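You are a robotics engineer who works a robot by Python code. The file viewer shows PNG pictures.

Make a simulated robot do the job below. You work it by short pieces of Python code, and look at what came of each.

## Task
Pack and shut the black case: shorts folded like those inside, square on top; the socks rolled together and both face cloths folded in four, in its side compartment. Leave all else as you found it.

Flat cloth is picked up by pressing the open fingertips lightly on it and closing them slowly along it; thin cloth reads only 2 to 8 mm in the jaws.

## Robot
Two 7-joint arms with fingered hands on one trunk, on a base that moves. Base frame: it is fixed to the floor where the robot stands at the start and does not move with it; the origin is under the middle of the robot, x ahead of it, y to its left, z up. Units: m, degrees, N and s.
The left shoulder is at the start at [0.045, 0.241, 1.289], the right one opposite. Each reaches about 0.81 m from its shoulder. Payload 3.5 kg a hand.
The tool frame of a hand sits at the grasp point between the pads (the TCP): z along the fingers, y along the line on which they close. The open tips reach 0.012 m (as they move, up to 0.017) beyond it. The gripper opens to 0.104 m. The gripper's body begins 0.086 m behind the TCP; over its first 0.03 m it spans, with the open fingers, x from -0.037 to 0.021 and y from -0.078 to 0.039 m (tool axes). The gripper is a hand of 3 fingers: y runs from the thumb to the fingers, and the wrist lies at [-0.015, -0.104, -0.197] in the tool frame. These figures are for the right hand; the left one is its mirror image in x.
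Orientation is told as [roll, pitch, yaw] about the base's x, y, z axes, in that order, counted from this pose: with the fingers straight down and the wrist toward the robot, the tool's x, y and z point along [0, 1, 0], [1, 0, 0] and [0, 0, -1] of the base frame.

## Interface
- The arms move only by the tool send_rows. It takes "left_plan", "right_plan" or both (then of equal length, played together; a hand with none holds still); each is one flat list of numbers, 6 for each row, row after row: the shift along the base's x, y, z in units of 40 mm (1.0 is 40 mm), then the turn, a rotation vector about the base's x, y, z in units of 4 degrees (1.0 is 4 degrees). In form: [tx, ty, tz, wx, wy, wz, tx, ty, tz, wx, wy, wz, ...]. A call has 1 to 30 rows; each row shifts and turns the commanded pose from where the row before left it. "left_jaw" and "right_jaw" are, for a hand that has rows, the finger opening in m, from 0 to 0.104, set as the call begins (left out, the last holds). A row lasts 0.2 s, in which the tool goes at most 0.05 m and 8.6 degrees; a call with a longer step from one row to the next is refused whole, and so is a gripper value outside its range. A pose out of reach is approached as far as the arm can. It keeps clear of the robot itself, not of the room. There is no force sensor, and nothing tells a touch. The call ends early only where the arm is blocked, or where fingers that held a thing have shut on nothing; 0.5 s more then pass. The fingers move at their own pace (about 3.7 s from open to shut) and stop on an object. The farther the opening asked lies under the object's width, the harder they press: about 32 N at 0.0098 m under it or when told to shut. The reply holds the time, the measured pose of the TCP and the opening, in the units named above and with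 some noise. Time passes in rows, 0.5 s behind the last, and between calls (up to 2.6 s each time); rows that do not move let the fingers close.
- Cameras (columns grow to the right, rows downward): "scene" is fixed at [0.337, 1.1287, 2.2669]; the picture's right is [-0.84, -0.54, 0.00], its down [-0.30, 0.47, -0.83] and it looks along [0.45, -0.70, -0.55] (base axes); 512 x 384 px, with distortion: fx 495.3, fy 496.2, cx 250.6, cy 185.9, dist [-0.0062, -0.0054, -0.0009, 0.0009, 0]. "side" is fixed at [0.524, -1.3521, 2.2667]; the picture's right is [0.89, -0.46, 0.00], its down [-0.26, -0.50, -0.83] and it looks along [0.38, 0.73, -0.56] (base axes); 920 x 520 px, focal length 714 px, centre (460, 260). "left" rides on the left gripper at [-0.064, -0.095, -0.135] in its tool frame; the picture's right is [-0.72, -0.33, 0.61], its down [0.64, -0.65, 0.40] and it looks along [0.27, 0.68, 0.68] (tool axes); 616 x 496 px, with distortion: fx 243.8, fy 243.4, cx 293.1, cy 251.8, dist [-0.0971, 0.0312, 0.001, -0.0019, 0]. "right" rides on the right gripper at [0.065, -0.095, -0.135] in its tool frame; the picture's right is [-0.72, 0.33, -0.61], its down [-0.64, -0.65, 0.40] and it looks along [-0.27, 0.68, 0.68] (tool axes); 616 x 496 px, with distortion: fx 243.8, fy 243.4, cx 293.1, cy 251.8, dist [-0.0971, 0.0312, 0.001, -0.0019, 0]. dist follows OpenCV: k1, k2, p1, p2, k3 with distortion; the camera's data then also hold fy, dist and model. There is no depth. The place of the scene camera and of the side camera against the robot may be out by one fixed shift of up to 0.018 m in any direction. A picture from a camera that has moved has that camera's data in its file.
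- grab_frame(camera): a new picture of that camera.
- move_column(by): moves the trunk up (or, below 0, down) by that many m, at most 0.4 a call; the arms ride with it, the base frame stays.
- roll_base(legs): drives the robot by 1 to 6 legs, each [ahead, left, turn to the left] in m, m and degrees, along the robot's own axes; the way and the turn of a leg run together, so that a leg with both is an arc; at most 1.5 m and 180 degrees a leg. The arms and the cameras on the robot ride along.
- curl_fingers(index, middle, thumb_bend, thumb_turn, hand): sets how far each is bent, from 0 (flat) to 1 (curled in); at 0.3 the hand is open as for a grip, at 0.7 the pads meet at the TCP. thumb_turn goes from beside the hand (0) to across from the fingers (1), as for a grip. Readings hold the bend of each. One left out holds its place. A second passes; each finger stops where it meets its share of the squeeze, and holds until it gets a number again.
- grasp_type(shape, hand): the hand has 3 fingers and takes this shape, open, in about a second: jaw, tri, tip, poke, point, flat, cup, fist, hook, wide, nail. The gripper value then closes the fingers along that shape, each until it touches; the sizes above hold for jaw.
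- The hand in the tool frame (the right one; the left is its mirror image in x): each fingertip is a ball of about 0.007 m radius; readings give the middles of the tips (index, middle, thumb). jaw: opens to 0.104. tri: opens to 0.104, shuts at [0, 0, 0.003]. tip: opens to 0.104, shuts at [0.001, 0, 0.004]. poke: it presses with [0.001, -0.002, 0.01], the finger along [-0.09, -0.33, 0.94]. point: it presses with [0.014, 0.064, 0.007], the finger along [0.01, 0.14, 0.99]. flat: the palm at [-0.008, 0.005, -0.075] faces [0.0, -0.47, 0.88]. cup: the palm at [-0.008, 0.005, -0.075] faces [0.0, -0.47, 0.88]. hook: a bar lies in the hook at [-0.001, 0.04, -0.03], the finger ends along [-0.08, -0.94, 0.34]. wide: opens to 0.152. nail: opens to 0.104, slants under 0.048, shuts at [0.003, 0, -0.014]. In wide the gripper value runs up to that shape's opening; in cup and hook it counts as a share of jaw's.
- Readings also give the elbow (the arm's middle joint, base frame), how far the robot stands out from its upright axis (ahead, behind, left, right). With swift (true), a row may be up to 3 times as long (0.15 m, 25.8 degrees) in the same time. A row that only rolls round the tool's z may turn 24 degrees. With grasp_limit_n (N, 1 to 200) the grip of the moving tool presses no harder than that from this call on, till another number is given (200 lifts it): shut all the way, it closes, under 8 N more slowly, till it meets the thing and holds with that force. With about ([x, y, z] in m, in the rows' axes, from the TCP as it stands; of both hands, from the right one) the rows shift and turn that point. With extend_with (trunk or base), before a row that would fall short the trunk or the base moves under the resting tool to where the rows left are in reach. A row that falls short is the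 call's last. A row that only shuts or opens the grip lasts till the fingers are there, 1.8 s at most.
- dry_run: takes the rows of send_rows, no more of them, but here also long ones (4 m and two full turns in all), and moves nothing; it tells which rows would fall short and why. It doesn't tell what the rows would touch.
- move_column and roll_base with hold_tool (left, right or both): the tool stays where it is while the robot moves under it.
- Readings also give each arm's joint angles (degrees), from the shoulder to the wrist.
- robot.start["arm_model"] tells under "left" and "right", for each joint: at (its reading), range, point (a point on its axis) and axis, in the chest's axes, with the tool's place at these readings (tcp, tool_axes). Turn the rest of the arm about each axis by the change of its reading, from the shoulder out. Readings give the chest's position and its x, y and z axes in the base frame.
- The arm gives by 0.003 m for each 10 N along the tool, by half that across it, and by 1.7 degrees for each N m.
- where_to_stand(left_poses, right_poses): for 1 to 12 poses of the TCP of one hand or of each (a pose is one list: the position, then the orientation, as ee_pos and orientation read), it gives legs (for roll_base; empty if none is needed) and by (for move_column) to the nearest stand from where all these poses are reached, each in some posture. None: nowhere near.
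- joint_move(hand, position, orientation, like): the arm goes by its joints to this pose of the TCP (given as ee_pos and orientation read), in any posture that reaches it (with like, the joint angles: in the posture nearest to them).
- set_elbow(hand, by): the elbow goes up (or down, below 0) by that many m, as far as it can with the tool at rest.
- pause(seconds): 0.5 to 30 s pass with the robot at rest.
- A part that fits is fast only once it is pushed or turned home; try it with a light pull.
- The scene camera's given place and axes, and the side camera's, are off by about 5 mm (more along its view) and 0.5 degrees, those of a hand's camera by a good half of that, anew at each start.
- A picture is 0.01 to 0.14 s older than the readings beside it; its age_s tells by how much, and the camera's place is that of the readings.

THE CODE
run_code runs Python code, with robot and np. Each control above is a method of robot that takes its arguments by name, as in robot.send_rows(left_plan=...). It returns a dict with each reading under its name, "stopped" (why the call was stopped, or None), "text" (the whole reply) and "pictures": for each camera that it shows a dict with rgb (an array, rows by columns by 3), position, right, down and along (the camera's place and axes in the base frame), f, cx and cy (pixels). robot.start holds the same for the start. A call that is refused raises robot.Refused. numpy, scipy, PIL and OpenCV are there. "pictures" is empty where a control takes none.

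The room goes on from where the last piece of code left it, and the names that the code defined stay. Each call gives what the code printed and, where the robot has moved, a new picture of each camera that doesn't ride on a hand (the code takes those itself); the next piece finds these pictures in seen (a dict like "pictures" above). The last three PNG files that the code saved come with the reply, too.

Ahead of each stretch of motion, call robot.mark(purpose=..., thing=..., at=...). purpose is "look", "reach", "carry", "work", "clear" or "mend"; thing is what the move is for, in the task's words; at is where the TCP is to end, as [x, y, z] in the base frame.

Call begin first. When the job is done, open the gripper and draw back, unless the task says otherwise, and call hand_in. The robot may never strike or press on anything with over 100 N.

Request:
begin()

```text
The code runs in /workdir/runs/start0.
clock: 0.0
left_ee_pos: [0.4554, 0.1906, 1.3801]
left_orientation: [0.0, 0.0, 0.0]
left_opening: 0.1036
left_shape: jaw
left_bend: [0.3, 0.3, 0.3, 0.97]
left_fingertips: [[-0.0063, 0.058, 0.0033], [0.0114, 0.0585, 0.0038], [-0.0007, -0.0586, 0.0025]]
left_joint angles: [132.0, 42.0, -82.7, 98.7, 92.0, -97.8, 56.9]
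left_elbow: [0.2349, 0.421, 1.441]
right_ee_pos: [0.435, -0.1852, 1.2929]
right_orientation: [0.0, 0.0, 0.0]
right_opening: 0.1036
right_shape: jaw
right_bend: [0.3, 0.3, 0.3, 0.97]
right_fingertips: [[0.0059, 0.058, 0.0033], [-0.0111, 0.0584, 0.0039], [-0.001, -0.059, 0.0021]]
right_joint angles: [116.8, 47.7, -75.0, 117.2, -96.5, 98.3, -112.2]
right_elbow: [0.248, -0.445, 1.382]
trunk travel left (down, up): [-0.384, 0.37]
robot x, y, heading: [-0.0027, 0.0024, -0.0]
stands out: [0.53, 0.24, 0.49, 0.51]
chest position: [0.0252, 0.0, 1.2903]
chest axes: [[0.9976, 0.0, -0.0699], [0.0, 1.0, 0.0], [0.0699, 0.0, 0.9976]]
at 0 s; pictures: scene, side
```

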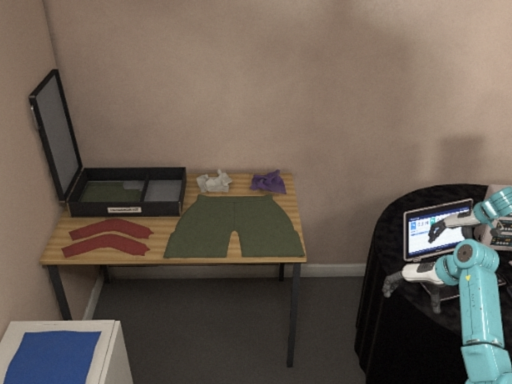

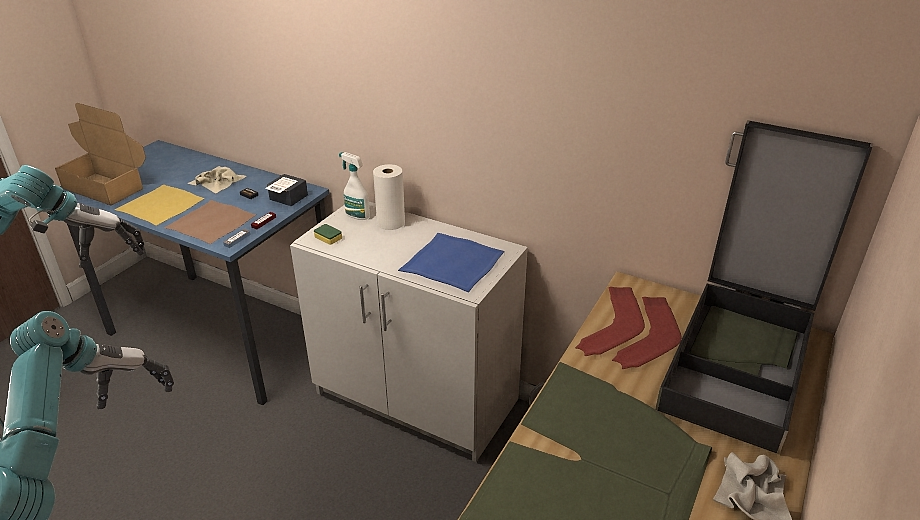

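```python
from PIL import Image
import cv2, os
print(robot.start.keys())
P=robot.start['pictures']
for k,v in P.items():
    print(k,{a:b for a,b in v.items() if a!='rgb'})
def up(rgb,box,s,name):
    im=Image.fromarray(rgb).crop(box); im=im.resize((int(im.width*s),int(im.height*s)),Image.LANCZOS); im.save(name)
up(P['scene']['rgb'],(10,50,330,290),4,'a.png')
up(P['side']['rgb'],(440,100,920,520),2.6,'b.png')
print(robot.start['arm_model'])
print(os.getcwd(), os.listdir('.'))
print([m for m in dir(robot) if not m.startswith('_')])
```

```text
dict_keys(['stopped', 'text', 'clock', 'left_ee_pos', 'left_orientation', 'left_opening', 'left_shape', 'left_bend', 'left_fingertips', 'left_joint angles', 'left_elbow', 'right_ee_pos', 'right_orientation', 'right_opening', 'right_shape', 'right_bend', 'right_fingertips', 'right_joint angles', 'right_elbow', 'trunk travel left (down, up)', 'robot x, y, heading', 'stands out', 'chest position', 'chest axes', 'pictures', 'arm_model'])
scene {'position': array([0.337 , 1.1287, 2.2669]), 'right': array([-0.8448, -0.5351,  0.    ]), 'down': array([-0.2959,  0.4671, -0.8332]), 'along': array([ 0.4459, -0.7039, -0.5529]), 'f': 495.3, 'cx': 250.6, 'cy': 185.9, 'fy': 496.2, 'dist': array([-0.0062, -0.0054, -0.0009,  0.0009,  0.    ]), 'model': 'radial', 'age_s': 0.073}
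right {'position': array([ 0.3401, -0.1213,  1.4274]), 'right': array([ 0.3263, -0.7195,  0.6131]), 'down': array([-0.6536, -0.6403, -0.4036]), 'along': array([ 0.6829, -0.2691, -0.6792]), 'f': 243.8, 'cx': 293.1, 'cy': 251.8, 'fy': 243.4, 'dist': array([-0.0971,  0.0312,  0.001 , -0.0019,  0.    ]), 'model': 'radial', 'age_s': 0.044}
left {'position': array([0.3608, 0.1254, 1.5145]), 'right': array([-0.3273, -0.719 , -0.613 ]), 'down': array([-0.6528,  0.6412, -0.4035]), 'along': array([ 0.6831,  0.2681, -0.6793]), 'f': 243.8, 'cx': 293.1, 'cy': 251.8, 'fy': 243.4, 'dist': array([-0.0971,  0.0312,  0.001 , -0.0019,  0.    ]), 'model': 'radial', 'age_s': 0.021}
side {'position': array([ 0.524 , -1.3521,  2.2667]), 'right': array([ 0.8859, -0.4639,  0.    ]), 'down': array([-0.2609, -0.4982, -0.8269]), 'along': array([ 0.3836,  0.7325, -0.5624]), 'f': 714.3, 'cx': 460.0, 'cy': 260.0, 'age_s': 0.09}
{'left': {'at': [131.96, 41.98, -82.68, 98.68, 91.95, -97.75, 56.9], 'range': [[-66.0, 170.0], [-23.0, 147.0], [-147.0, 147.0], [2.0, 144.0], [-164.0, 164.0], [-115.0, 115.0], [-172.0, 172.0]], 'point': [[0.02, 0.1735, 0.0], [0.02, 0.2405, 0.0], [0.07, 0.301, 0.045], [0.1984, 0.4211, 0.1654], [0.2444, 0.3629, 0.2226], [0.305, 0.2059, 0.3091], [0.3411, 0.2058, 0.2676]], 'axis': [[0.0, -1.0, 0.0], [-0.6686, 0.0, 0.7436], [-0.5528, -0.6689, -0.497], [0.7266, -0.0947, -0.6805], [-0.32, 0.8298, -0.4572], [-0.6324, -0.5464, -0.5491], [-0.6558, 0.0005, 0.7549]], 'slides': [False, False, False, False, False, False, False], 'tcp': [0.4229, 0.1906, 0.1196], 'tool_axes': [[0.0, 1.0, -0.0006], [0.9976, 0.0, 0.0694], [0.0694, -0.0006, -0.9976]]}, 'right': {'at': [116.79, 47.71, -74.98, 117.23, -96.5, 98.25, -112.21], 'range': [[-66.0, 170.0], [-23.0, 147.0], [-147.0, 147.0], [2.0, 144.0], [-164.0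, 164.0], [-115.0, 115.0], [-172.0, 172.0]], 'point': [[0.02, -0.1735, 0.0], [0.02, -0.2405, 0.0], [0.0743, -0.3075, 0.0274], [0.2161, -0.445, 0.1074], [0.2551, -0.3737, 0.1539], [0.2908, -0.2002, 0.2207], [0.3268, -0.2002, 0.1792]], 'axis': [[0.0, -1.0, 0.0], [0.4507, 0.0, -0.8927], [0.6006, -0.7398, 0.3033], [-0.6065, -0.1744, 0.7758], [0.1884, 0.9164, 0.3533], [-0.6989, 0.3778, -0.6073], [0.6558, -0.0005, -0.7549]], 'slides': [False, False, False, False, False, False, False], 'tcp': [0.4086, -0.1852, 0.0312], 'tool_axes': [[0.0002, 1.0, -0.0005], [0.9976, -0.0001, 0.0694], [0.0694, -0.0005, -0.9976]]}}
/workdir/runs/start0 ['now.json', '.link', '.new', 'a.png', '.mark', '.shown', 'printed.txt', 'pics', 'b.png']
['Refused', 'start']
at 0 s; pictures: a.png, b.png
```

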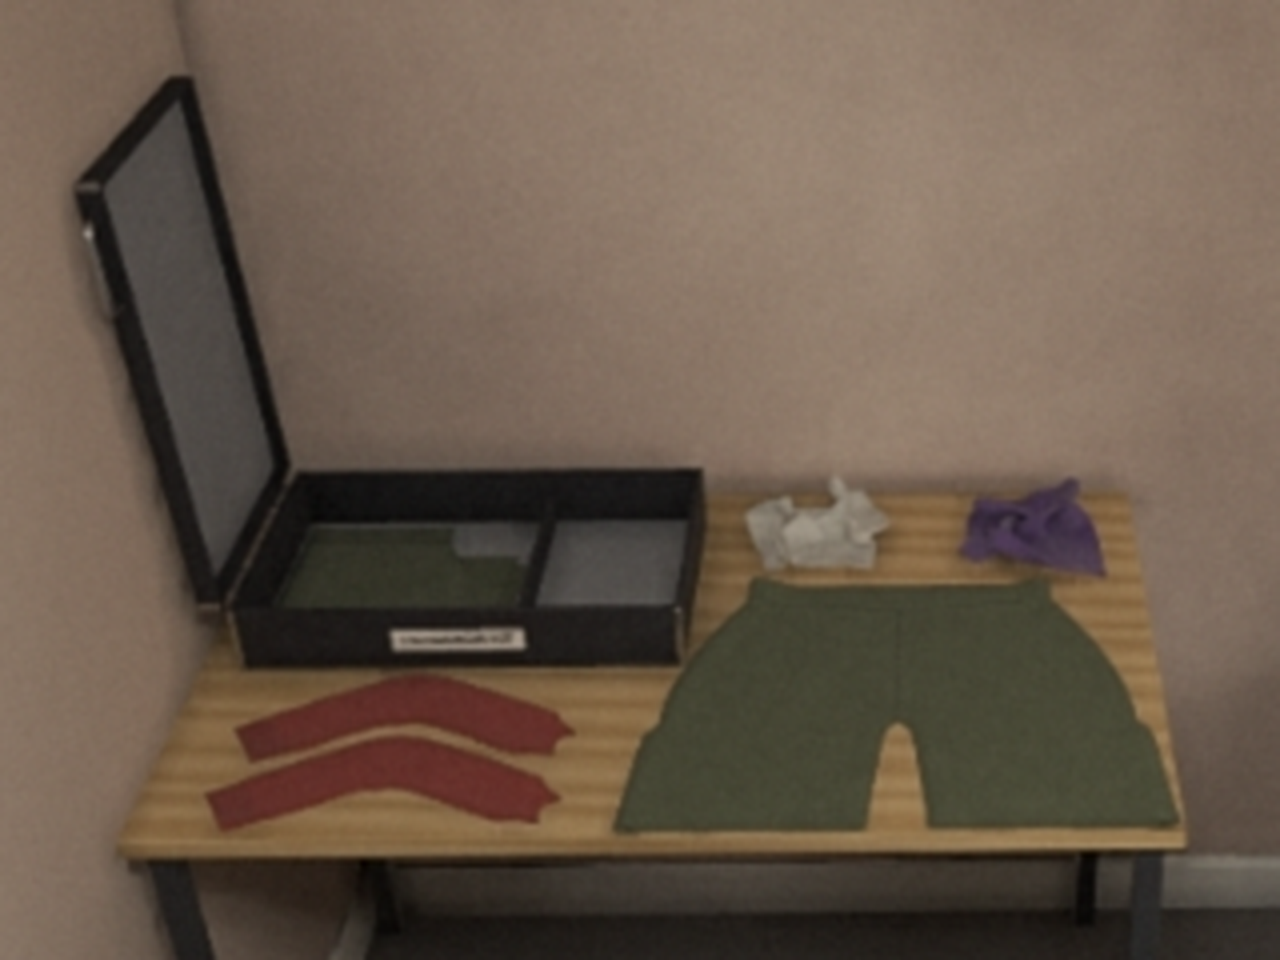

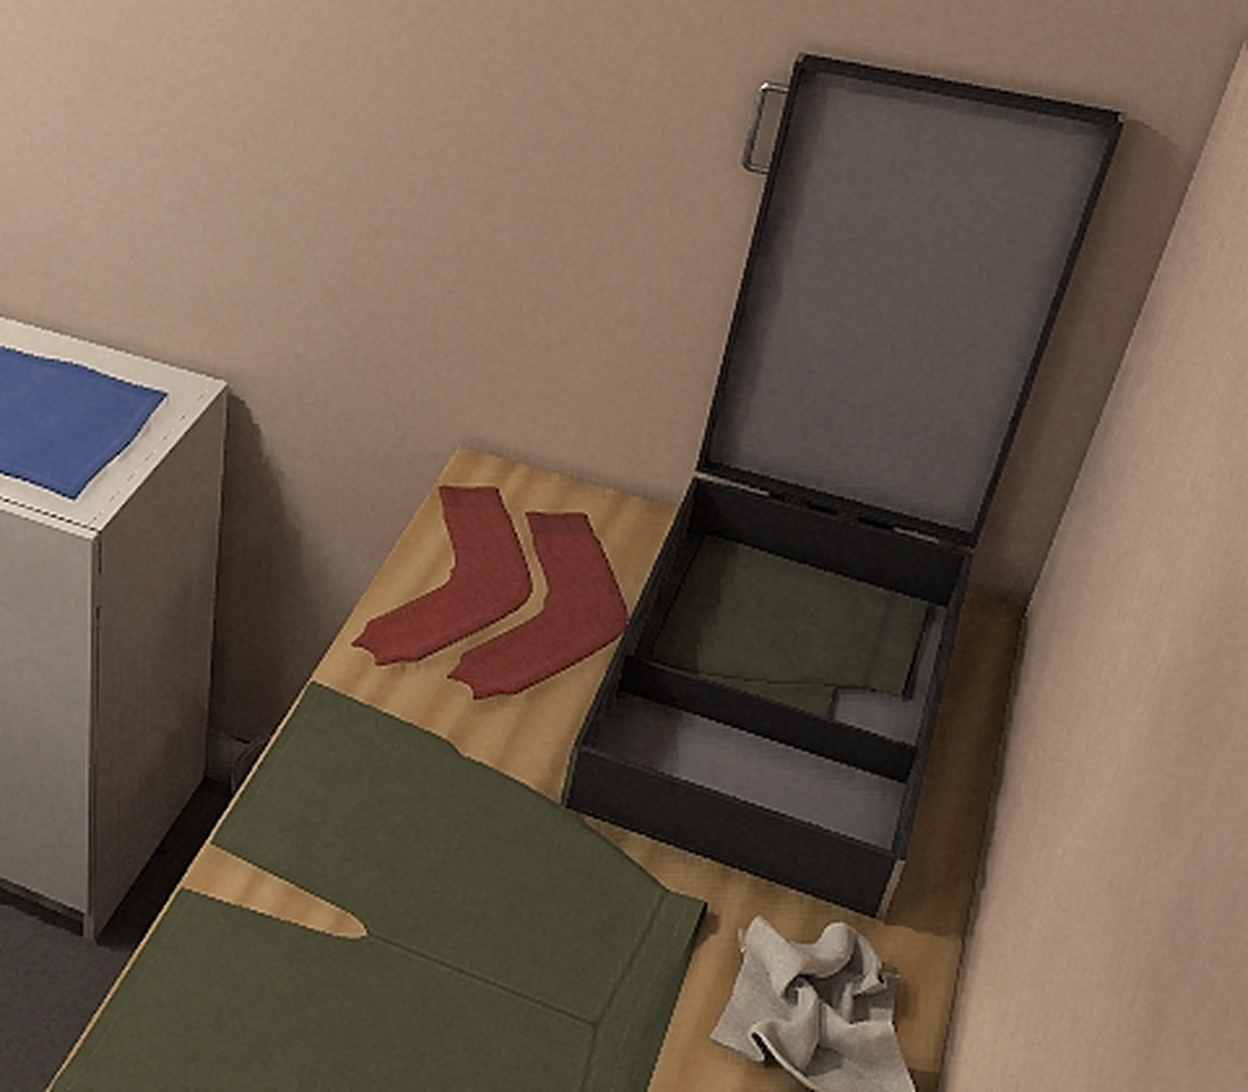

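```python
def ray(c,u,v):
    f=c['f']; fy=c.get('fy',f)
    if 'dist' in c and c['dist'] is not None:
        K=np.array([[f,0,c['cx']],[0,fy,c['cy']],[0,0,1.]])
        x,y=cv2.undistortPointsIter(np.array([[[u,v]]],float),K,np.array(c['dist'],float),None,None,(cv2.TERM_CRITERIA_COUNT|cv2.TERM_CRITERIA_EPS,50,1e-9))[0,0]
    else:
        x=(u-c['cx'])/f; y=(v-c['cy'])/fy
    d=np.array(c['along'])+x*np.array(c['right'])+y*np.array(c['down'])
    return np.array(c['position'],float),d/np.linalg.norm(d)
def onz(c,u,v,z):
    o,d=ray(c,u,v); return o+d*(z-o[2])/d[2]
def tri(*obs):
    A=np.zeros((3,3));b=np.zeros(3);R=[]
    for c,u,v in obs:
        o,d=ray(c,u,v);M=np.eye(3)-np.outer(d,d);A+=M;b+=M@o;R.append((o,M))
    p=np.linalg.solve(A,b)
    return p,[round(float(np.linalg.norm(M@(p-o))),4) for o,M in R]
def proj(c,p):
    p=np.asarray(p,float); q=p-np.array(c['position'])
    z=q@np.array(c['along']); x=q@np.array(c['right'])/z; y=q@np.array(c['down'])/z
    if 'dist' in c and c['dist'] is not None:
        k1,k2,p1,p2,k3=c['dist']; r2=x*x+y*y; s=1+k1*r2+k2*r2**2+k3*r2**3
        x,y=x*s+2*p1*x*y+p2*(r2+2*x*x), y*s+p1*(r2+2*y*y)+2*p2*x*y
    return np.stack([c['f']*x+c['cx'],c.get('fy',c['f'])*y+c['cy']],-1)
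np.set_printoptions(precision=4,suppress=True,linewidth=160)
sc,sd=P['scene'],P['side']
A=lambda x,y:(sc,10+x/4-0.5,50+y/4-0.5)
B=lambda x,y:(sd,440+x/2.6-0.5,100+y/2.6-0.5)
pairs={'table FL':(A(120,848),B(459,447)),'shorts L hem outer':(A(615,832),B(312,682)),'crotch':(A(900,722),B(368,935)),'hem inner L':(A(866,828),B(210,842)),'hem inner R':(A(930,826),B(180,889)),
'waist L':(A(755,578),B(708,902)),'case top front R':(A(682,607),B(578,748)),'case top back R':(A(705,470),B(905,860)),'case top front L':(A(230,606),B(695,479)),'case top back L':(A(298,471),B(972,551)),
'case bot front R':(A(682,665),B(565,805)),'lid top front':(A(95,185),B(797,60)),'lid top back':(A(190,80),B(1122,120)),'sock1 cuff a':(A(205,796),B(499,488)),'sock1 cuff b':(A(223,830),B(439,487)),
'inner shorts notch':(A(455,555),B(835,688))}
for k,(a,b) in pairs.items(): print(k,*tri(a,b))
Image.fromarray(P['left']['rgb']).save('l.png');Image.fromarray(P['right']['rgb']).save('r.png')
```

```text
table FL [1.9962 0.2498 0.7864] [0.0009, 0.0009]
shorts L hem outer [ 1.5444 -0.0574  0.7924] [0.0017, 0.0017]
crotch [ 1.3872 -0.3906  0.7885] [0.0033, 0.0033]
hem inner L [ 1.3118 -0.2122  0.7908] [0.0042, 0.0042]
hem inner R [ 1.252  -0.2525  0.791 ] [0.0056, 0.0056]
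waist L [ 1.7074 -0.5252  0.8015] [0.0011, 0.0011]
case top front R [ 1.6769 -0.3461  0.8746] [0.0005, 0.0005]
case top back R [ 1.8585 -0.6163  0.872 ] [0.0012, 0.0012]
case top front L [ 2.1286 -0.0446  0.8817] [0.0037, 0.0037]
case top back L [ 2.3119 -0.3115  0.8799] [0.0017, 0.0017]
case bot front R [ 1.6815 -0.3423  0.7858] [0.0021, 0.0021]
lid top front [ 2.153  -0.0242  1.432 ] [0.0014, 0.0014]
lid top back [ 2.3346 -0.2953  1.4289] [0.0048, 0.0048]
sock1 cuff a [1.9806 0.1441 0.791 ] [0.0001, 0.0001]
sock1 cuff b [1.907  0.1774 0.7982] [0.0019, 0.0019]
inner shorts notch [ 2.0724 -0.3525  0.8011] [0.0045, 0.0045]
at 0 s; pictures: l.png, r.png
```

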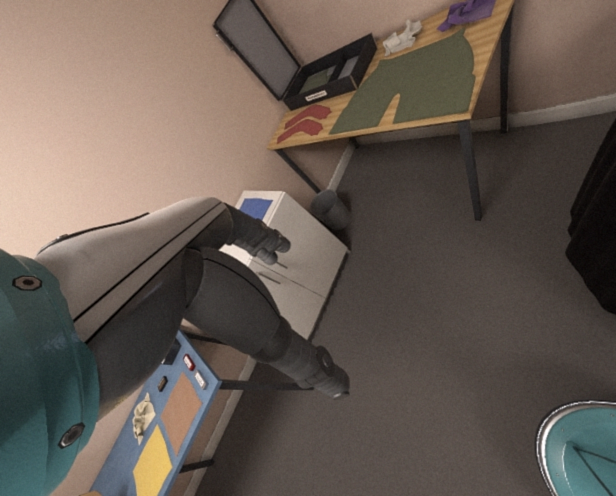

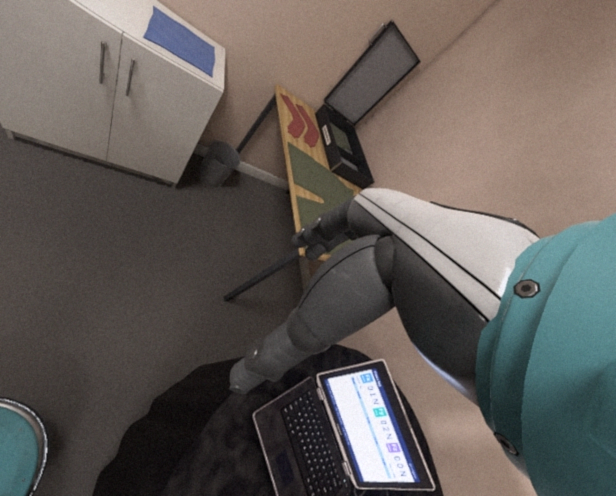

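```python
def grab(cam,n=1):
    ims=[]
    for i in range(n):
        r=robot.grab_frame(camera=cam)
        c=r['pictures'][cam]; ims.append(c['rgb'].astype(np.float32))
    c=dict(c); c['rgb']=np.clip(np.mean(ims,0),0,255).astype(np.uint8); return c
r=robot.grab_frame(camera='scene'); print(r.keys()); print(r['text'])
for n,(x,y) in {'FL':(120,848),'FR':(1187,843),'BR':(1128,492)}.items(): print(n,onz(*A(x,y),0.788))
print(onz(*B(459,447),.788),onz(*B(48,1090),.788),onz(*B(1025,603),.788),onz(*B(940,1090),.788))
```

```text
dict_keys(['stopped', 'text', 'taken', 'pictures'])
taken
FL [1.993  0.2511 0.788 ]
FR [ 1.006  -0.3855  0.788 ]
BR [ 1.4081 -0.9923  0.788 ]
[1.9958 0.2488 0.788 ] [ 1.0156 -0.4027  0.788 ] [ 2.406  -0.3436  0.788 ] [ 1.7456 -0.785   0.788 ]
at 0 s; pictures: none, as the robot has not moved
```

```python
sc=grab('scene',12); sd=grab('side',12)
# table frame: a = along depth (away from front edge), b = to the left along front edge; origin front right corner
FL=np.array([1.9945,0.250,0]);FR=np.array([1.008,-0.388,0])
eb=(FL-FR)/np.linalg.norm(FL-FR); ea=np.array([eb[1],-eb[0],0]); O=FR.copy()
TH=np.degrees(np.arctan2(ea[1],ea[0])); print(ea,eb,TH,np.linalg.norm(FL-FR))
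ZT=0.789
def W(a,b,z): return O+a*ea+b*eb+np.array([0,0,z])
def T(p): p=np.asarray(p,float); return np.array([(p-O)@ea,(p-O)@eb,p[2]])
from PIL import ImageDraw
def ortho(c,z=None,ar=(-0.05,0.8),br=(-0.05,1.25),s=1000,grid=0.1,name=None,gain=1.0):
    z=ZT if z is None else z
    a=np.arange(ar[1],ar[0],-1/s); b=np.arange(br[1],br[0],-1/s)
    Bm,Am=np.meshgrid(b,a)
    pts=O+Am[...,None]*ea+Bm[...,None]*eb+np.array([0,0,z])
    uv=proj(c,pts).astype(np.float32)
    q=(pts-np.array(c['position'])); zz=q@np.array(c['along']); rr=np.hypot(q@np.array(c['right']),q@np.array(c['down']))/np.maximum(zz,1e-6)
    uv[(zz<0.01)|(rr>2.2)]=-100
    im=cv2.remap(c['rgb'],uv[...,0],uv[...,1],cv2.INTER_CUBIC)
    if gain!=1: im=np.clip(255*(im/255.)**(1/gain),0,255).astype(np.uint8)
    im=Image.fromarray(im)
    if grid:
        d=ImageDraw.Draw(im,'RGBA')
        for g in np.arange(np.ceil(ar[0]/grid)*grid,ar[1],grid):
            y=(ar[1]-g)*s; d.line([(0,y),(im.width,y)],fill=(255,255,255,60)); d.text((2,y-11),'a%.2f'%g,fill=(255,255,0,255))
        for g in np.arange(np.ceil(br[0]/grid)*grid,br[1],grid):
            x=(br[1]-g)*s; d.line([(x,0),(x,im.height)],fill=(255,255,255,60)); d.text((x+2,2),'b%.2f'%g,fill=(255,255,0,255))
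    if name: im.save(name)
    return im
ortho(sc,name='a.png',gain=1.3);ortho(sd,name='b.png',gain=1.3)
for k,(a,b) in pairs.items(): print(k,T(tri(a,b)[0]))
print('robot',T([0,0,0]))
```

```text
[ 0.5431 -0.8397  0.    ] [0.8397 0.5431 0.    ] -57.10800409896417 1.1748303068954256
table FL [0.0011 1.1761 0.7864]
shorts L hem outer [0.0137 0.6299 0.7924]
crotch [0.2081 0.317  0.7885]
hem inner L [0.0173 0.3505 0.7908]
hem inner R [0.0187 0.2785 0.791 ]
waist L [0.495  0.5128 0.8015]
case top front R [0.3281 0.5845 0.8746]
case top back R [0.6536 0.5902 0.872 ]
case top front L [0.3202 1.1275 0.8817]
case top back L [0.6439 1.1364 0.8799]
case bot front R [0.3274 0.5903 0.7858]
lid top front [0.3163 1.159  1.432 ]
lid top back [0.6426 1.1643 1.4289]
sock1 cuff a [0.0813 1.1056 0.791 ]
sock1 cuff b [0.0134 1.0619 0.7982]
inner shorts notch [0.5482 0.913  0.8011]
robot [-0.8732 -0.6357  0.    ]
at 0 s; pictures: a.png, b.png
```

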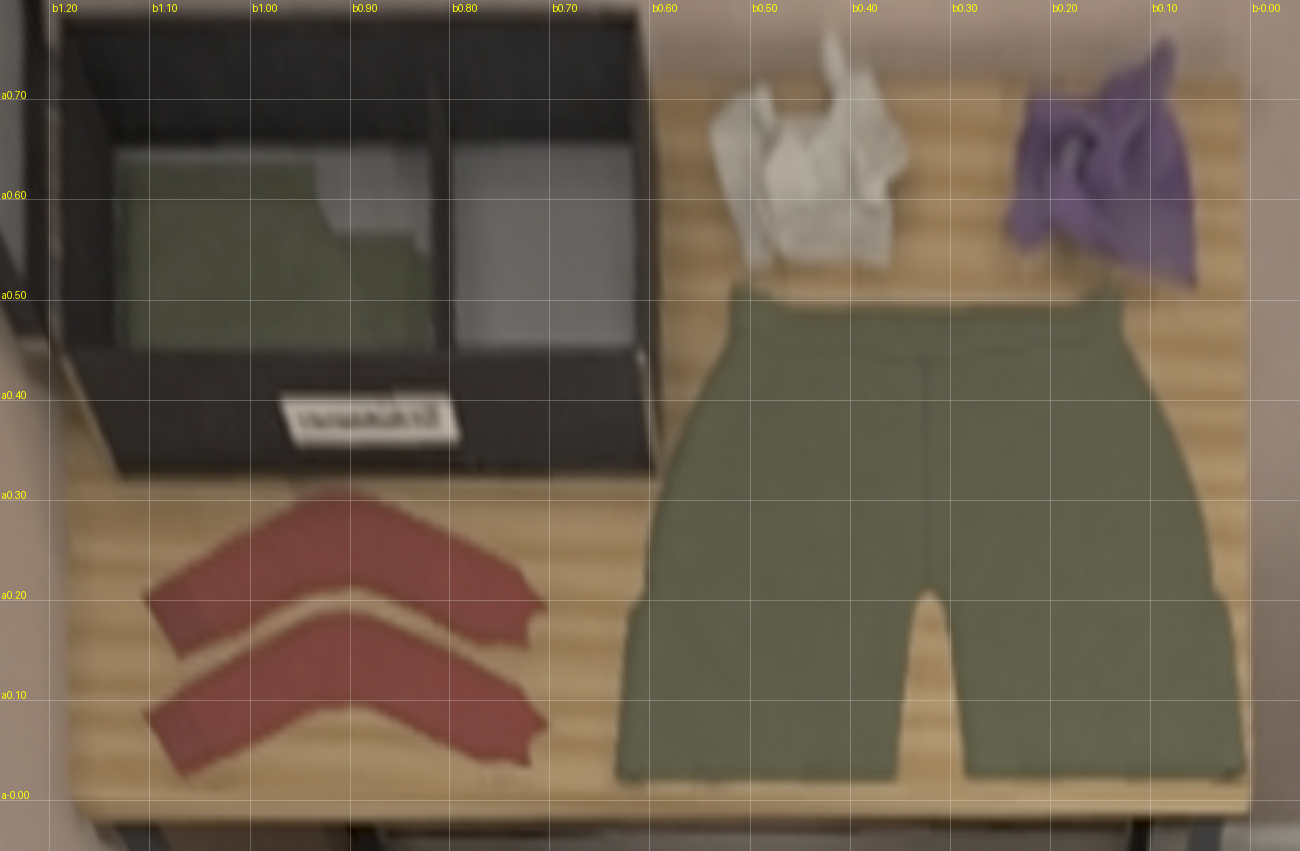

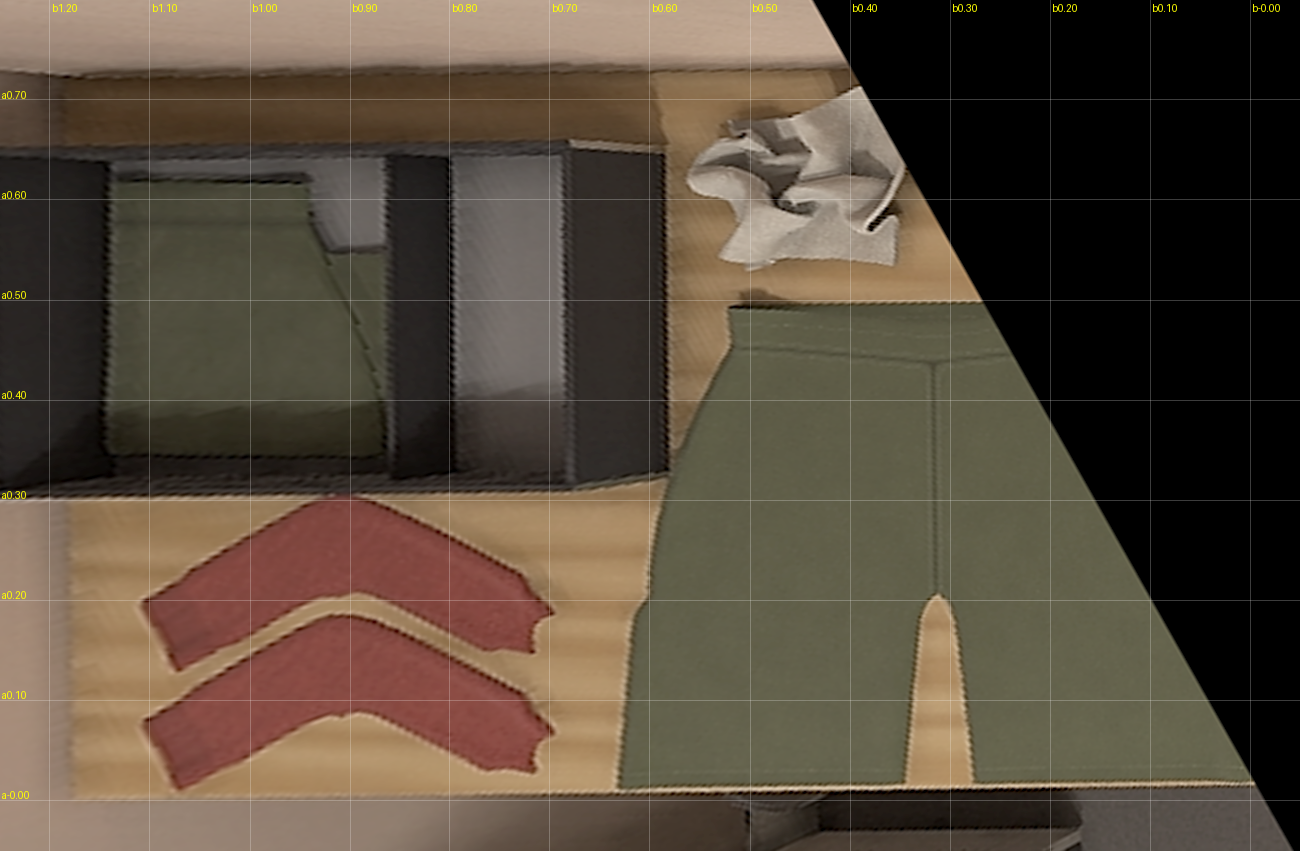

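```python
def upg(c,box,s,name,gain=1.4):
    im=np.clip(255*(c['rgb']/255.)**(1/gain),0,255).astype(np.uint8)
    im=Image.fromarray(im).crop(box); im=im.resize((int(im.width*s),int(im.height*s)),Image.LANCZOS); im.save(name)
upg(sd,(650,270,850,460),6,'a.png',1.8)
cl=grab('left',10); cr=grab('right',10)
upg(cl,(200,0,540,280),3.6,'b.png',1.3)
upg(cr,(100,0,440,320),3.4,'c.png',1.3)
# cabinet corners
for n,uv in {'cab top front right':(476,305),'cab top back right':(527,246),'cab top front left':(290,243)}.items():
    print(n,[T(onz(sd,*uv,z)) for z in (0.75,0.8,0.85)])
print('cab bottom',T(onz(sd,476,461,0)),T(onz(sd,319,393,0)))
print(T(tri((sd,476,305),(sc,116,321))[0]),T(tri((sd,527,246),(sc,11,321))[0]))
print('leg',T(onz(sc,290,366,0)),T(onz(cl,479,219,0)),T(onz(cr,227,299,0)))
print('bin',T(onz(cr,215,180,0)),T(onz(cl,340,228,0)))
print('round table',T(onz(sc,354,345,0)),T(onz(sc,380,215,0.75)))
```

```text
cab top front right [array([-0.3661,  0.7979,  0.75  ]), array([-0.336,  0.741,  0.8  ]), array([-0.3059,  0.684 ,  0.85  ])]
cab top back right [array([-0.3711,  1.2239,  0.75  ]), array([-0.3408,  1.1529,  0.8   ]), array([-0.3106,  1.0819,  0.85  ])]
cab top front left [array([-1.1875,  0.7872,  0.75  ]), array([-1.1303,  0.7306,  0.8   ]), array([-1.0732,  0.674 ,  0.85  ])]
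cab bottom [-0.3354  0.761   0.    ] [-1.1211  0.7522  0.    ]
[-0.3433  0.7608  0.7876] [-0.3444  1.1631  0.7942]
leg [0.0344 0.0338 0.    ] [ 0.0554  0.0206 -0.    ] [ 0.0593  0.0217 -0.    ]
bin [-0.0449  0.968   0.    ] [-0.1512  0.954   0.    ]
round table [ 0.168  -0.3339  0.    ] [ 0.3741 -0.4171  0.75  ]
at 0 s; pictures: a.png, b.png, c.png
```

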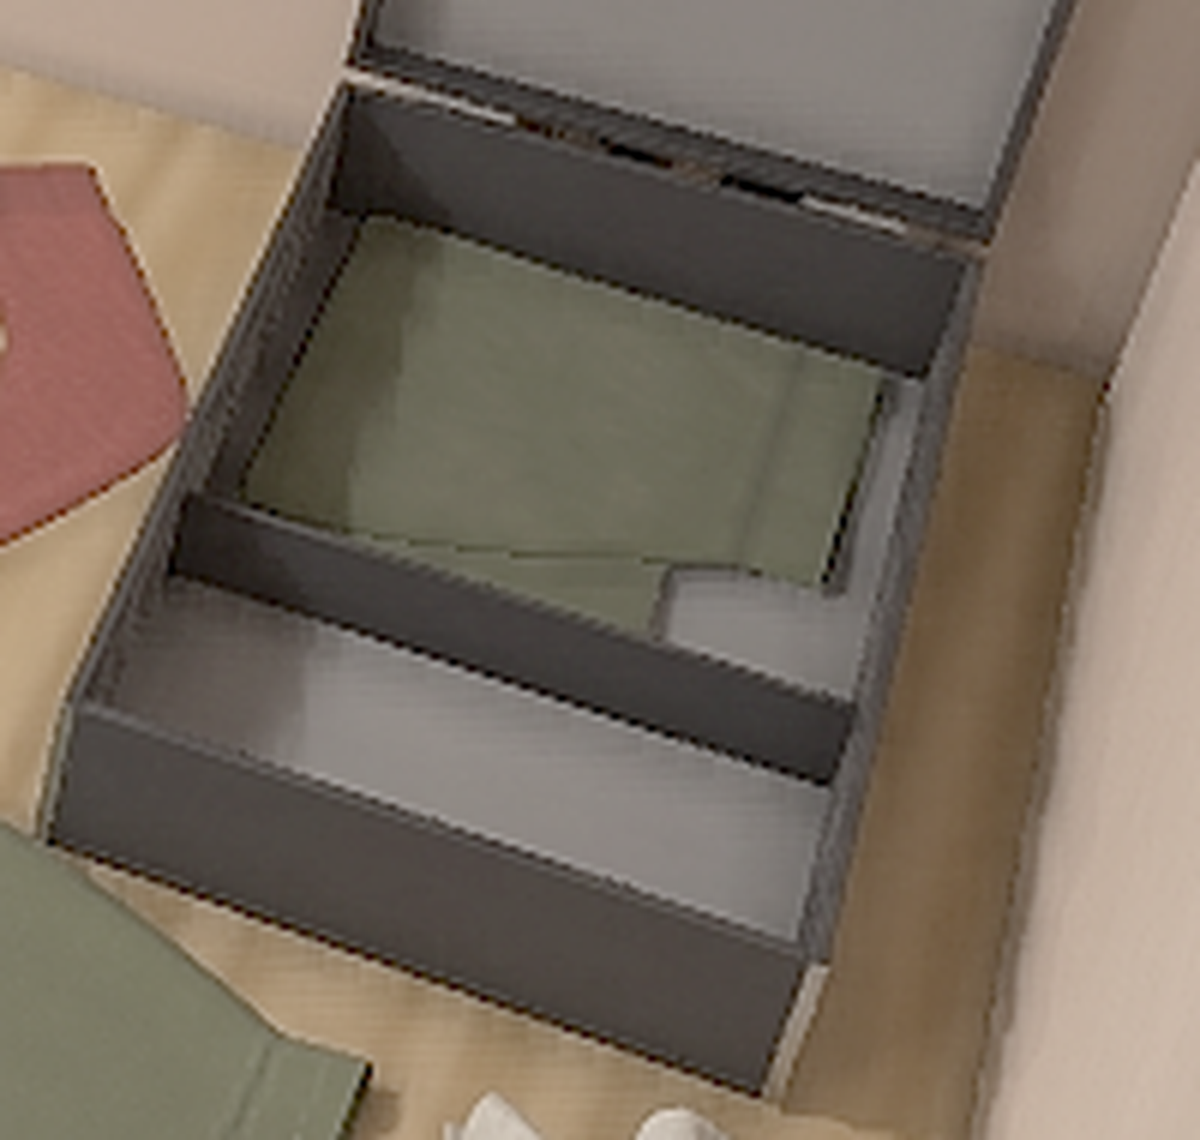

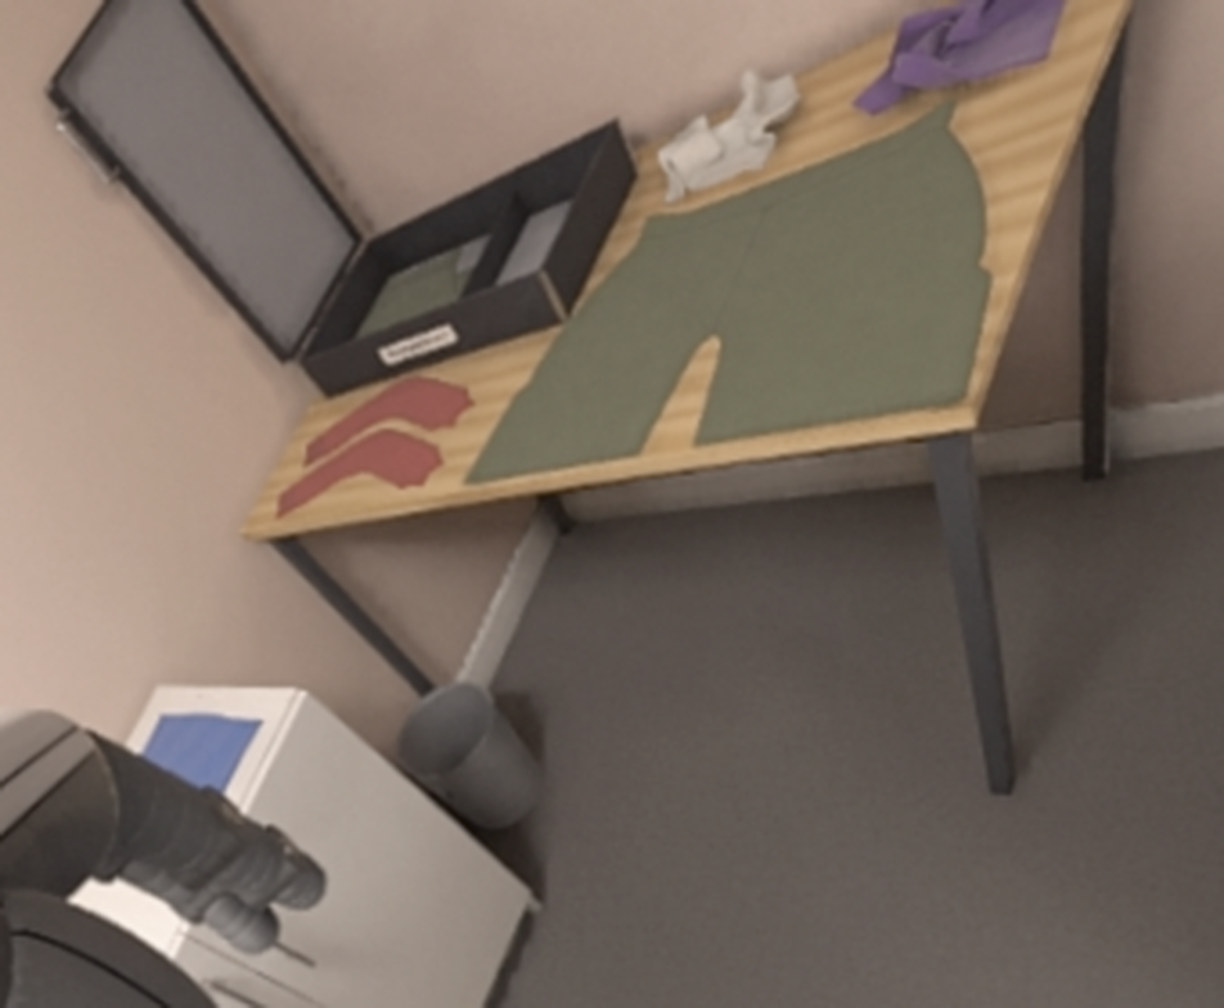

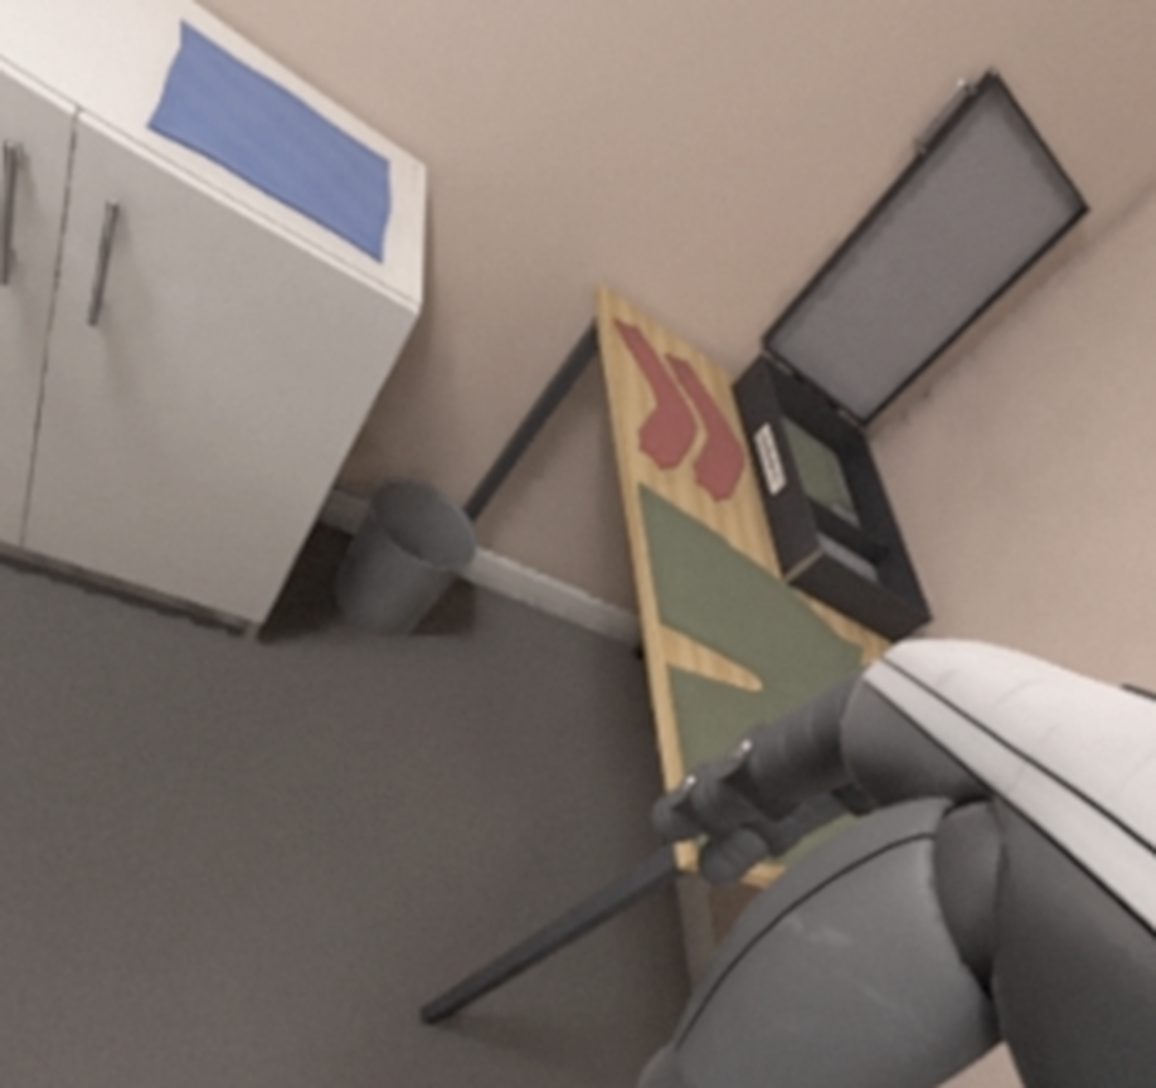

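```python
from scipy.spatial.transform import Rotation as Rot
R0=np.array([[0,1,0],[1,0,0],[0,0,-1.]]).T
def R_of(rpy): return Rot.from_euler('xyz',rpy,degrees=True).as_matrix()@R0
def rpy_of(R): return Rot.from_matrix(R@R0.T).as_euler('xyz',degrees=True)
AM=robot.start['arm_model']
def fk(h,q):
    m=AM[h]; R=np.eye(3); t=np.zeros(3); pts=[];axs=[]
    for i in range(7):
        p=np.array(m['point'][i]); ax=np.array(m['axis'][i]); ax=ax/np.linalg.norm(ax)
        pts.append(R@p+t); axs.append(R@ax)
        Ri=Rot.from_rotvec(ax*np.radians(q[i]-m['at'][i])).as_matrix()
        t=R@(p-Ri@p)+t; R=R@Ri
    return R@np.array(m['tcp'])+t, R@np.array(m['tool_axes']).T, np.array(pts), np.array(axs)
S=robot.start
Rc=np.array(S['chest axes']).T; pc=np.array(S['chest position'])
for h in('left','right'):
    p,R,pts,axs=fk(h,S[h+'_joint angles']); print(Rc@p+pc,S[h+'_ee_pos'],rpy_of(Rc@R)); print((Rc@pts.T).T+pc)
    print(np.linalg.norm(np.diff(pts,axis=0),axis=1))
# base rim seen by hand cameras
for uv in [(0,397),(25,403),(44,428),(47,455),(38,490)]: print('r',[onz(cr,*uv,z)[:2].round(3) for z in (0.1,0.2,0.3)])
for uv in [(615,402),(570,404),(545,420),(537,445),(548,485)]: print('l',[onz(cl,*uv,z)[:2].round(3) for z in (0.1,0.2,0.3)])
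def pose(a,b,z,yaw=0): return list(W(a,b,z))+[0,0,TH+yaw]
for L,Rr in [([pose(.04,.6,.8,-60),pose(.04,.04,.8,-60)],[pose(.47,.49,.8,30),pose(.47,.15,.8,30)]),([pose(.37,1.09,.82,20),pose(.58,1.09,.95,20)],[pose(.37,.86,.82,30),pose(.58,.86,.95,30)])]:
    r=robot.where_to_stand(left_poses=L,right_poses=Rr); print(r)
```

```text
[0.4551 0.1908 1.3801] [0.4554, 0.1906, 1.3801] [-0.0055  0.0689  0.015 ]
[[0.0452 0.1735 1.2889]
 [0.0452 0.2405 1.2889]
 [0.0981 0.301  1.3303]
 [0.2345 0.4212 1.4415]
 [0.2844 0.363  1.4954]
 [0.3509 0.206  1.5774]
 [0.384  0.2059 1.5335]]
[0.067  0.0905 0.2131 0.0937 0.1892 0.055 ]
[ 0.435  -0.1854  1.2928] [0.435, -0.1852, 1.2929] [-0.0598  0.0575 -0.0639]
[[ 0.0452 -0.1735  1.2889]
 [ 0.0452 -0.2405  1.2889]
 [ 0.1012 -0.3075  1.3125]
 [ 0.2483 -0.445   1.3824]
 [ 0.2905 -0.3737  1.426 ]
 [ 0.3309 -0.2002  1.4902]
 [ 0.3638 -0.2002  1.4462]]
[0.067  0.0905 0.2131 0.0936 0.1893 0.0549]
r [array([0.225, 0.067]), array([0.234, 0.053]), array([0.243, 0.039])]
r [array([ 0.233, -0.001]), array([ 0.241, -0.01 ]), array([ 0.249, -0.019])]
r [array([ 0.196, -0.105]), array([ 0.207, -0.106]), array([ 0.218, -0.107])]
r [array([ 0.145, -0.173]), array([ 0.159, -0.169]), array([ 0.174, -0.165])]
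r [array([ 0.077, -0.224]), array([ 0.097, -0.217]), array([ 0.117, -0.209])]
l [array([ 0.202, -0.129]), array([ 0.213, -0.111]), array([ 0.224, -0.093])]
l [array([ 0.229, -0.028]), array([ 0.238, -0.017]), array([ 0.248, -0.006])]
l [array([0.216, 0.074]), array([0.226, 0.078]), array([0.236, 0.081])]
l [array([0.168, 0.156]), array([0.182, 0.154]), array([0.195, 0.152])]
l [array([0.084, 0.219]), array([0.104, 0.212]), array([0.123, 0.205])]
{'stopped': None, 'text': 'legs: [[1.2, -0.15, 0.0], [0.0, 0.0, 30.0]]\nby: -0.1', 'legs': [[1.2, -0.15, 0.0], [0.0, 0.0, 30.0]], 'by': -0.1, 'pictures': {}}
{'stopped': None, 'text': 'legs: None\nby: None', 'legs': None, 'by': None, 'pictures': {}}
at 0 s; pictures: scene, side
```

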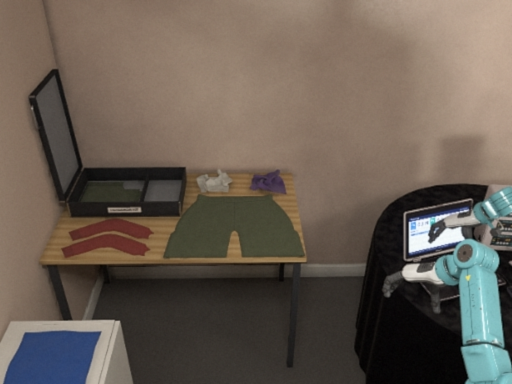

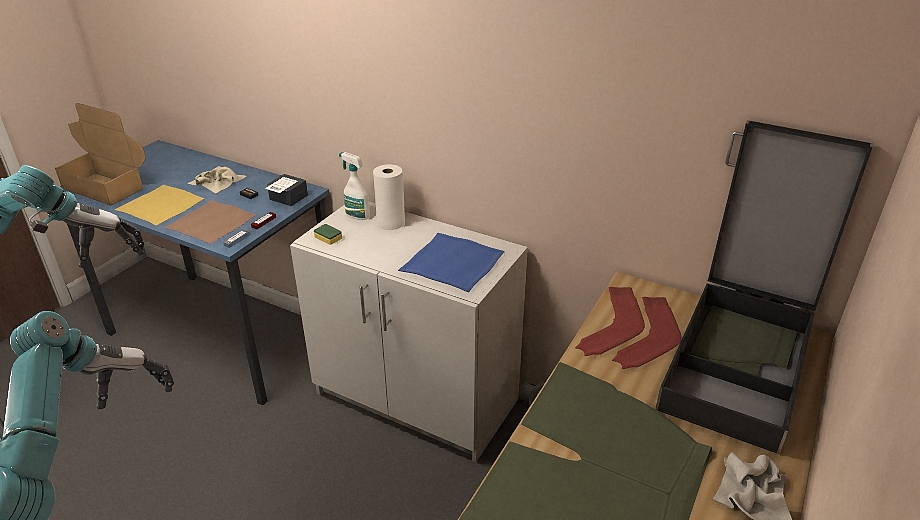

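```python
for z in (0.8,0.5,0.3):
  for x in (0.25,0.55,0.6,0.65,0.7,0.75,0.8,0.9):
    r=robot.where_to_stand(left_poses=[[x,0.24,z,0,0,0]]); print(z,x,r['legs'],r['by'])
p=np.array(S['left_ee_pos']); d=(np.array([0.72,0.24,0.8])-p)/0.04
r=robot.dry_run(left_plan=list(d)+[0,0,0]); print(r)
```

```text
0.8 0.25 [] 0.0
0.8 0.55 [] -0.1
0.8 0.6 [] -0.1
0.8 0.65 [] -0.2
0.8 0.7 [] -0.3
0.8 0.75 [[0.15, 0.0, 0.0]] -0.1
0.8 0.8 [[0.15, 0.0, 0.0]] -0.2
0.8 0.9 [[0.3, 0.0, 0.0]] -0.1
0.5 0.25 [] -0.2
0.5 0.55 [] -0.3
0.5 0.6 [] -0.3
0.5 0.65 [[0.075, 0.0, 0.0]] -0.3
0.5 0.7 [[0.075, 0.0, 0.0]] -0.3
0.5 0.75 [[0.15, 0.0, 0.0]] -0.3
0.5 0.8 [[0.225, 0.0, 0.0]] -0.3
0.5 0.9 [[0.3, 0.0, 0.0]] -0.3
0.3 0.25 [] -0.3
0.3 0.55 [[0.225, 0.0, 0.0]] -0.3
0.3 0.6 [[0.3, 0.0, 0.0]] -0.3
0.3 0.65 [[0.375, 0.0, 0.0]] -0.3
0.3 0.7 [[0.375, 0.0, 0.0]] -0.3
0.3 0.75 [[0.45, 0.0, 0.0]] -0.3
0.3 0.8 [[0.525, 0.0, 0.0]] -0.3
0.3 0.9 [[0.6, 0.0, 0.0]] -0.3
{'stopped': None, 'text': 'left hand would fall short: row 1 (row 1: the arm is stretched; short by 0.075 m and 0.0 degrees; the last pose is in reach with the trunk moved by -0.2 m; with extend_with the robot looks for a place from which the rows are in reach)\nleft fingertips at the last pose, as now bent (base frame): [[0.778, 0.234, 0.797], [0.779, 0.251, 0.796], [0.661, 0.24, 0.798]]', 'left hand would fall short': 'row 1 (row 1: the arm is stretched; short by 0.075 m and 0.0 degrees; the last pose is in reach with the trunk moved by -0.2 m; with extend_with the robot looks for a place from which the rows are in reach)', 'left fingertips at the last pose, as now bent (base frame)': [[0.778, 0.234, 0.797], [0.779, 0.251, 0.796], [0.661, 0.24, 0.798]], 'pictures': {}}
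at 0 s; pictures: scene, side
```

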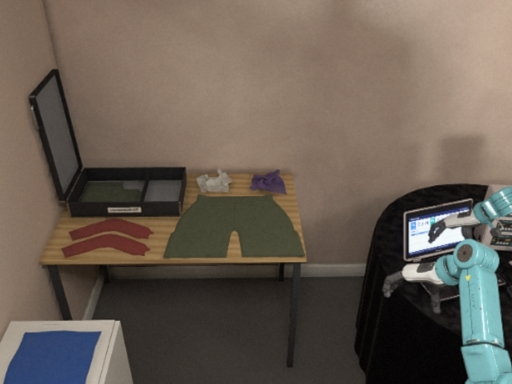

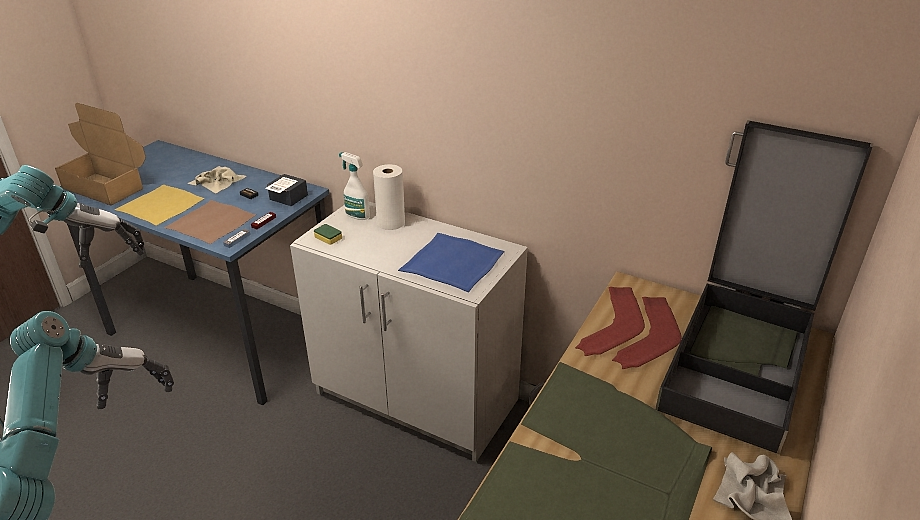

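```python
def dr(h,target,rv=(0,0,0),S=S):
    p=np.array(S[h+'_ee_pos']); d=(np.array(target)-p)/0.04
    r=robot.dry_run(**{h+'_plan':list(d)+[x/4 for x in rv]}); return r['text'].split('\n')[0]
for x in (0.73,0.76,0.8,0.85): print(x,dr('left',[x,0.24,0.8]))
for z in (0.8,0.95,1.1):
  for x in (0.35,0.3,0.25,0.2,0.15,0.1): print(z,x,dr('right',[x,0,z],(0,0,90)))
```

```text
0.73 left hand would fall short: row 1 (row 1: the arm is stretched; short by 0.088 m and 0.0 degrees; the last pose is in reach with the trunk moved by -0.2 m; with extend_with the robot looks for a place from which the rows are in reach)
0.76 left hand would fall short: row 1 (row 1: the arm is stretched; short by 0.123 m and 0.0 degrees; the last pose is in reach with the trunk moved by -0.25 m; with extend_with the robot looks for a place from which the rows are in reach)
0.8 left hand would fall short: row 1 (row 1: the arm is stretched; short by 0.169 m and 0.0 degrees; the last pose is in reach with the trunk moved by -0.35 m; with extend_with the robot looks for a place from which the rows are in reach)
0.85 left hand would fall short: row 1 (row 1: the arm is stretched; short by 0.226 m and 0.0 degrees; the last pose is in reach with the trunk moved by -0.35 m; with extend_with the robot looks for a place from which the rows are in reach)
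0.8 0.35 every row is in reach
0.8 0.3 every row is in reach
0.8 0.25 every row is in reach
0.8 0.2 right hand would fall short: row 1 (row 1: joint 4 at its end (1 is at the shoulder); short by 0.373 m and 58.0 degrees; another posture of the arm reaches the last pose; with extend_with the robot looks for a place from which the rows are in reach)
0.8 0.15 right hand would fall short: row 1 (row 1: joint 4 at its end (1 is at the shoulder); short by 0.425 m and 64.0 degrees; another posture of the arm reaches the last pose; with extend_with the robot looks for a place from which the rows are in reach)
0.8 0.1 right hand would fall short: row 1 (row 1: joint 4 at its end (1 is at the shoulder); short by 0.469 m and 67.0 degrees; no clear posture reaches the last pose from here; it does with the base 0.0 m ahead and 0.1 to the left; it does with the tool turned by [0.0, 15.0, 0.0] degrees about the base axes; with extend_with the robot looks for a place from which the rows are in reach)
0.95 0.35 every row is in reach
0.95 0.3 every row is in reach
0.95 0.25 every row is in reach
0.95 0.2 right hand would fall short: row 1 (row 1: joint 4 at its end (1 is at the shoulder); short by 0.268 m and 53.0 degrees; the last pose is in reach with the trunk moved by 0.05 m; with extend_with the robot looks for a place from which the rows are in reach)
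0.95 0.15 right hand would fall short: row 1 (row 1: joint 4 at its end (1 is at the shoulder); short by 0.32 m and 59.0 degrees; the last pose is in reach with the trunk moved by 0.1 m; with extend_with the robot looks for a place from which the rows are in reach)
0.95 0.1 right hand would fall short: row 1 (row 1: joint 4 at its end (1 is at the shoulder); short by 0.364 m and 63.0 degrees; the last pose is in reach with the trunk moved by 0.15 m; with extend_with the robot looks for a place from which the rows are in reach)
1.1 0.35 right hand would fall short: row 1 (row 1: joint 7 at its end (1 is at the shoulder); short by 0.035 m and 11.0 degrees; another posture of the arm reaches the last pose; with extend_with the robot looks for a place from which the rows are in reach)
1.1 0.3 every row is in reach
1.1 0.25 every row is in reach
1.1 0.2 right hand would fall short: row 1 (row 1: joint 4 at its end (1 is at the shoulder); short by 0.153 m and 38.0 degrees; the last pose is in reach with the trunk moved by 0.2 m; with extend_with the robot looks for a place from which the rows are in reach)
1.1 0.15 right hand would fall short: row 1 (row 1: joint 4 at its end (1 is at the shoulder); short by 0.221 m and 51.0 degrees; the last pose is in reach with the trunk moved by 0.25 m; with extend_with the robot looks for a place from which the rows are in reach)
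1.1 0.1 right hand would fall short: row 1 (row 1: joint 4 at its end (1 is at the shoulder); short by 0.271 m and 57.0 degrees; the last pose is in reach with the trunk moved by -0.3 m; with extend_with the robot looks for a place from which the rows are in reach)
at 0 s; pictures: scene, side
```

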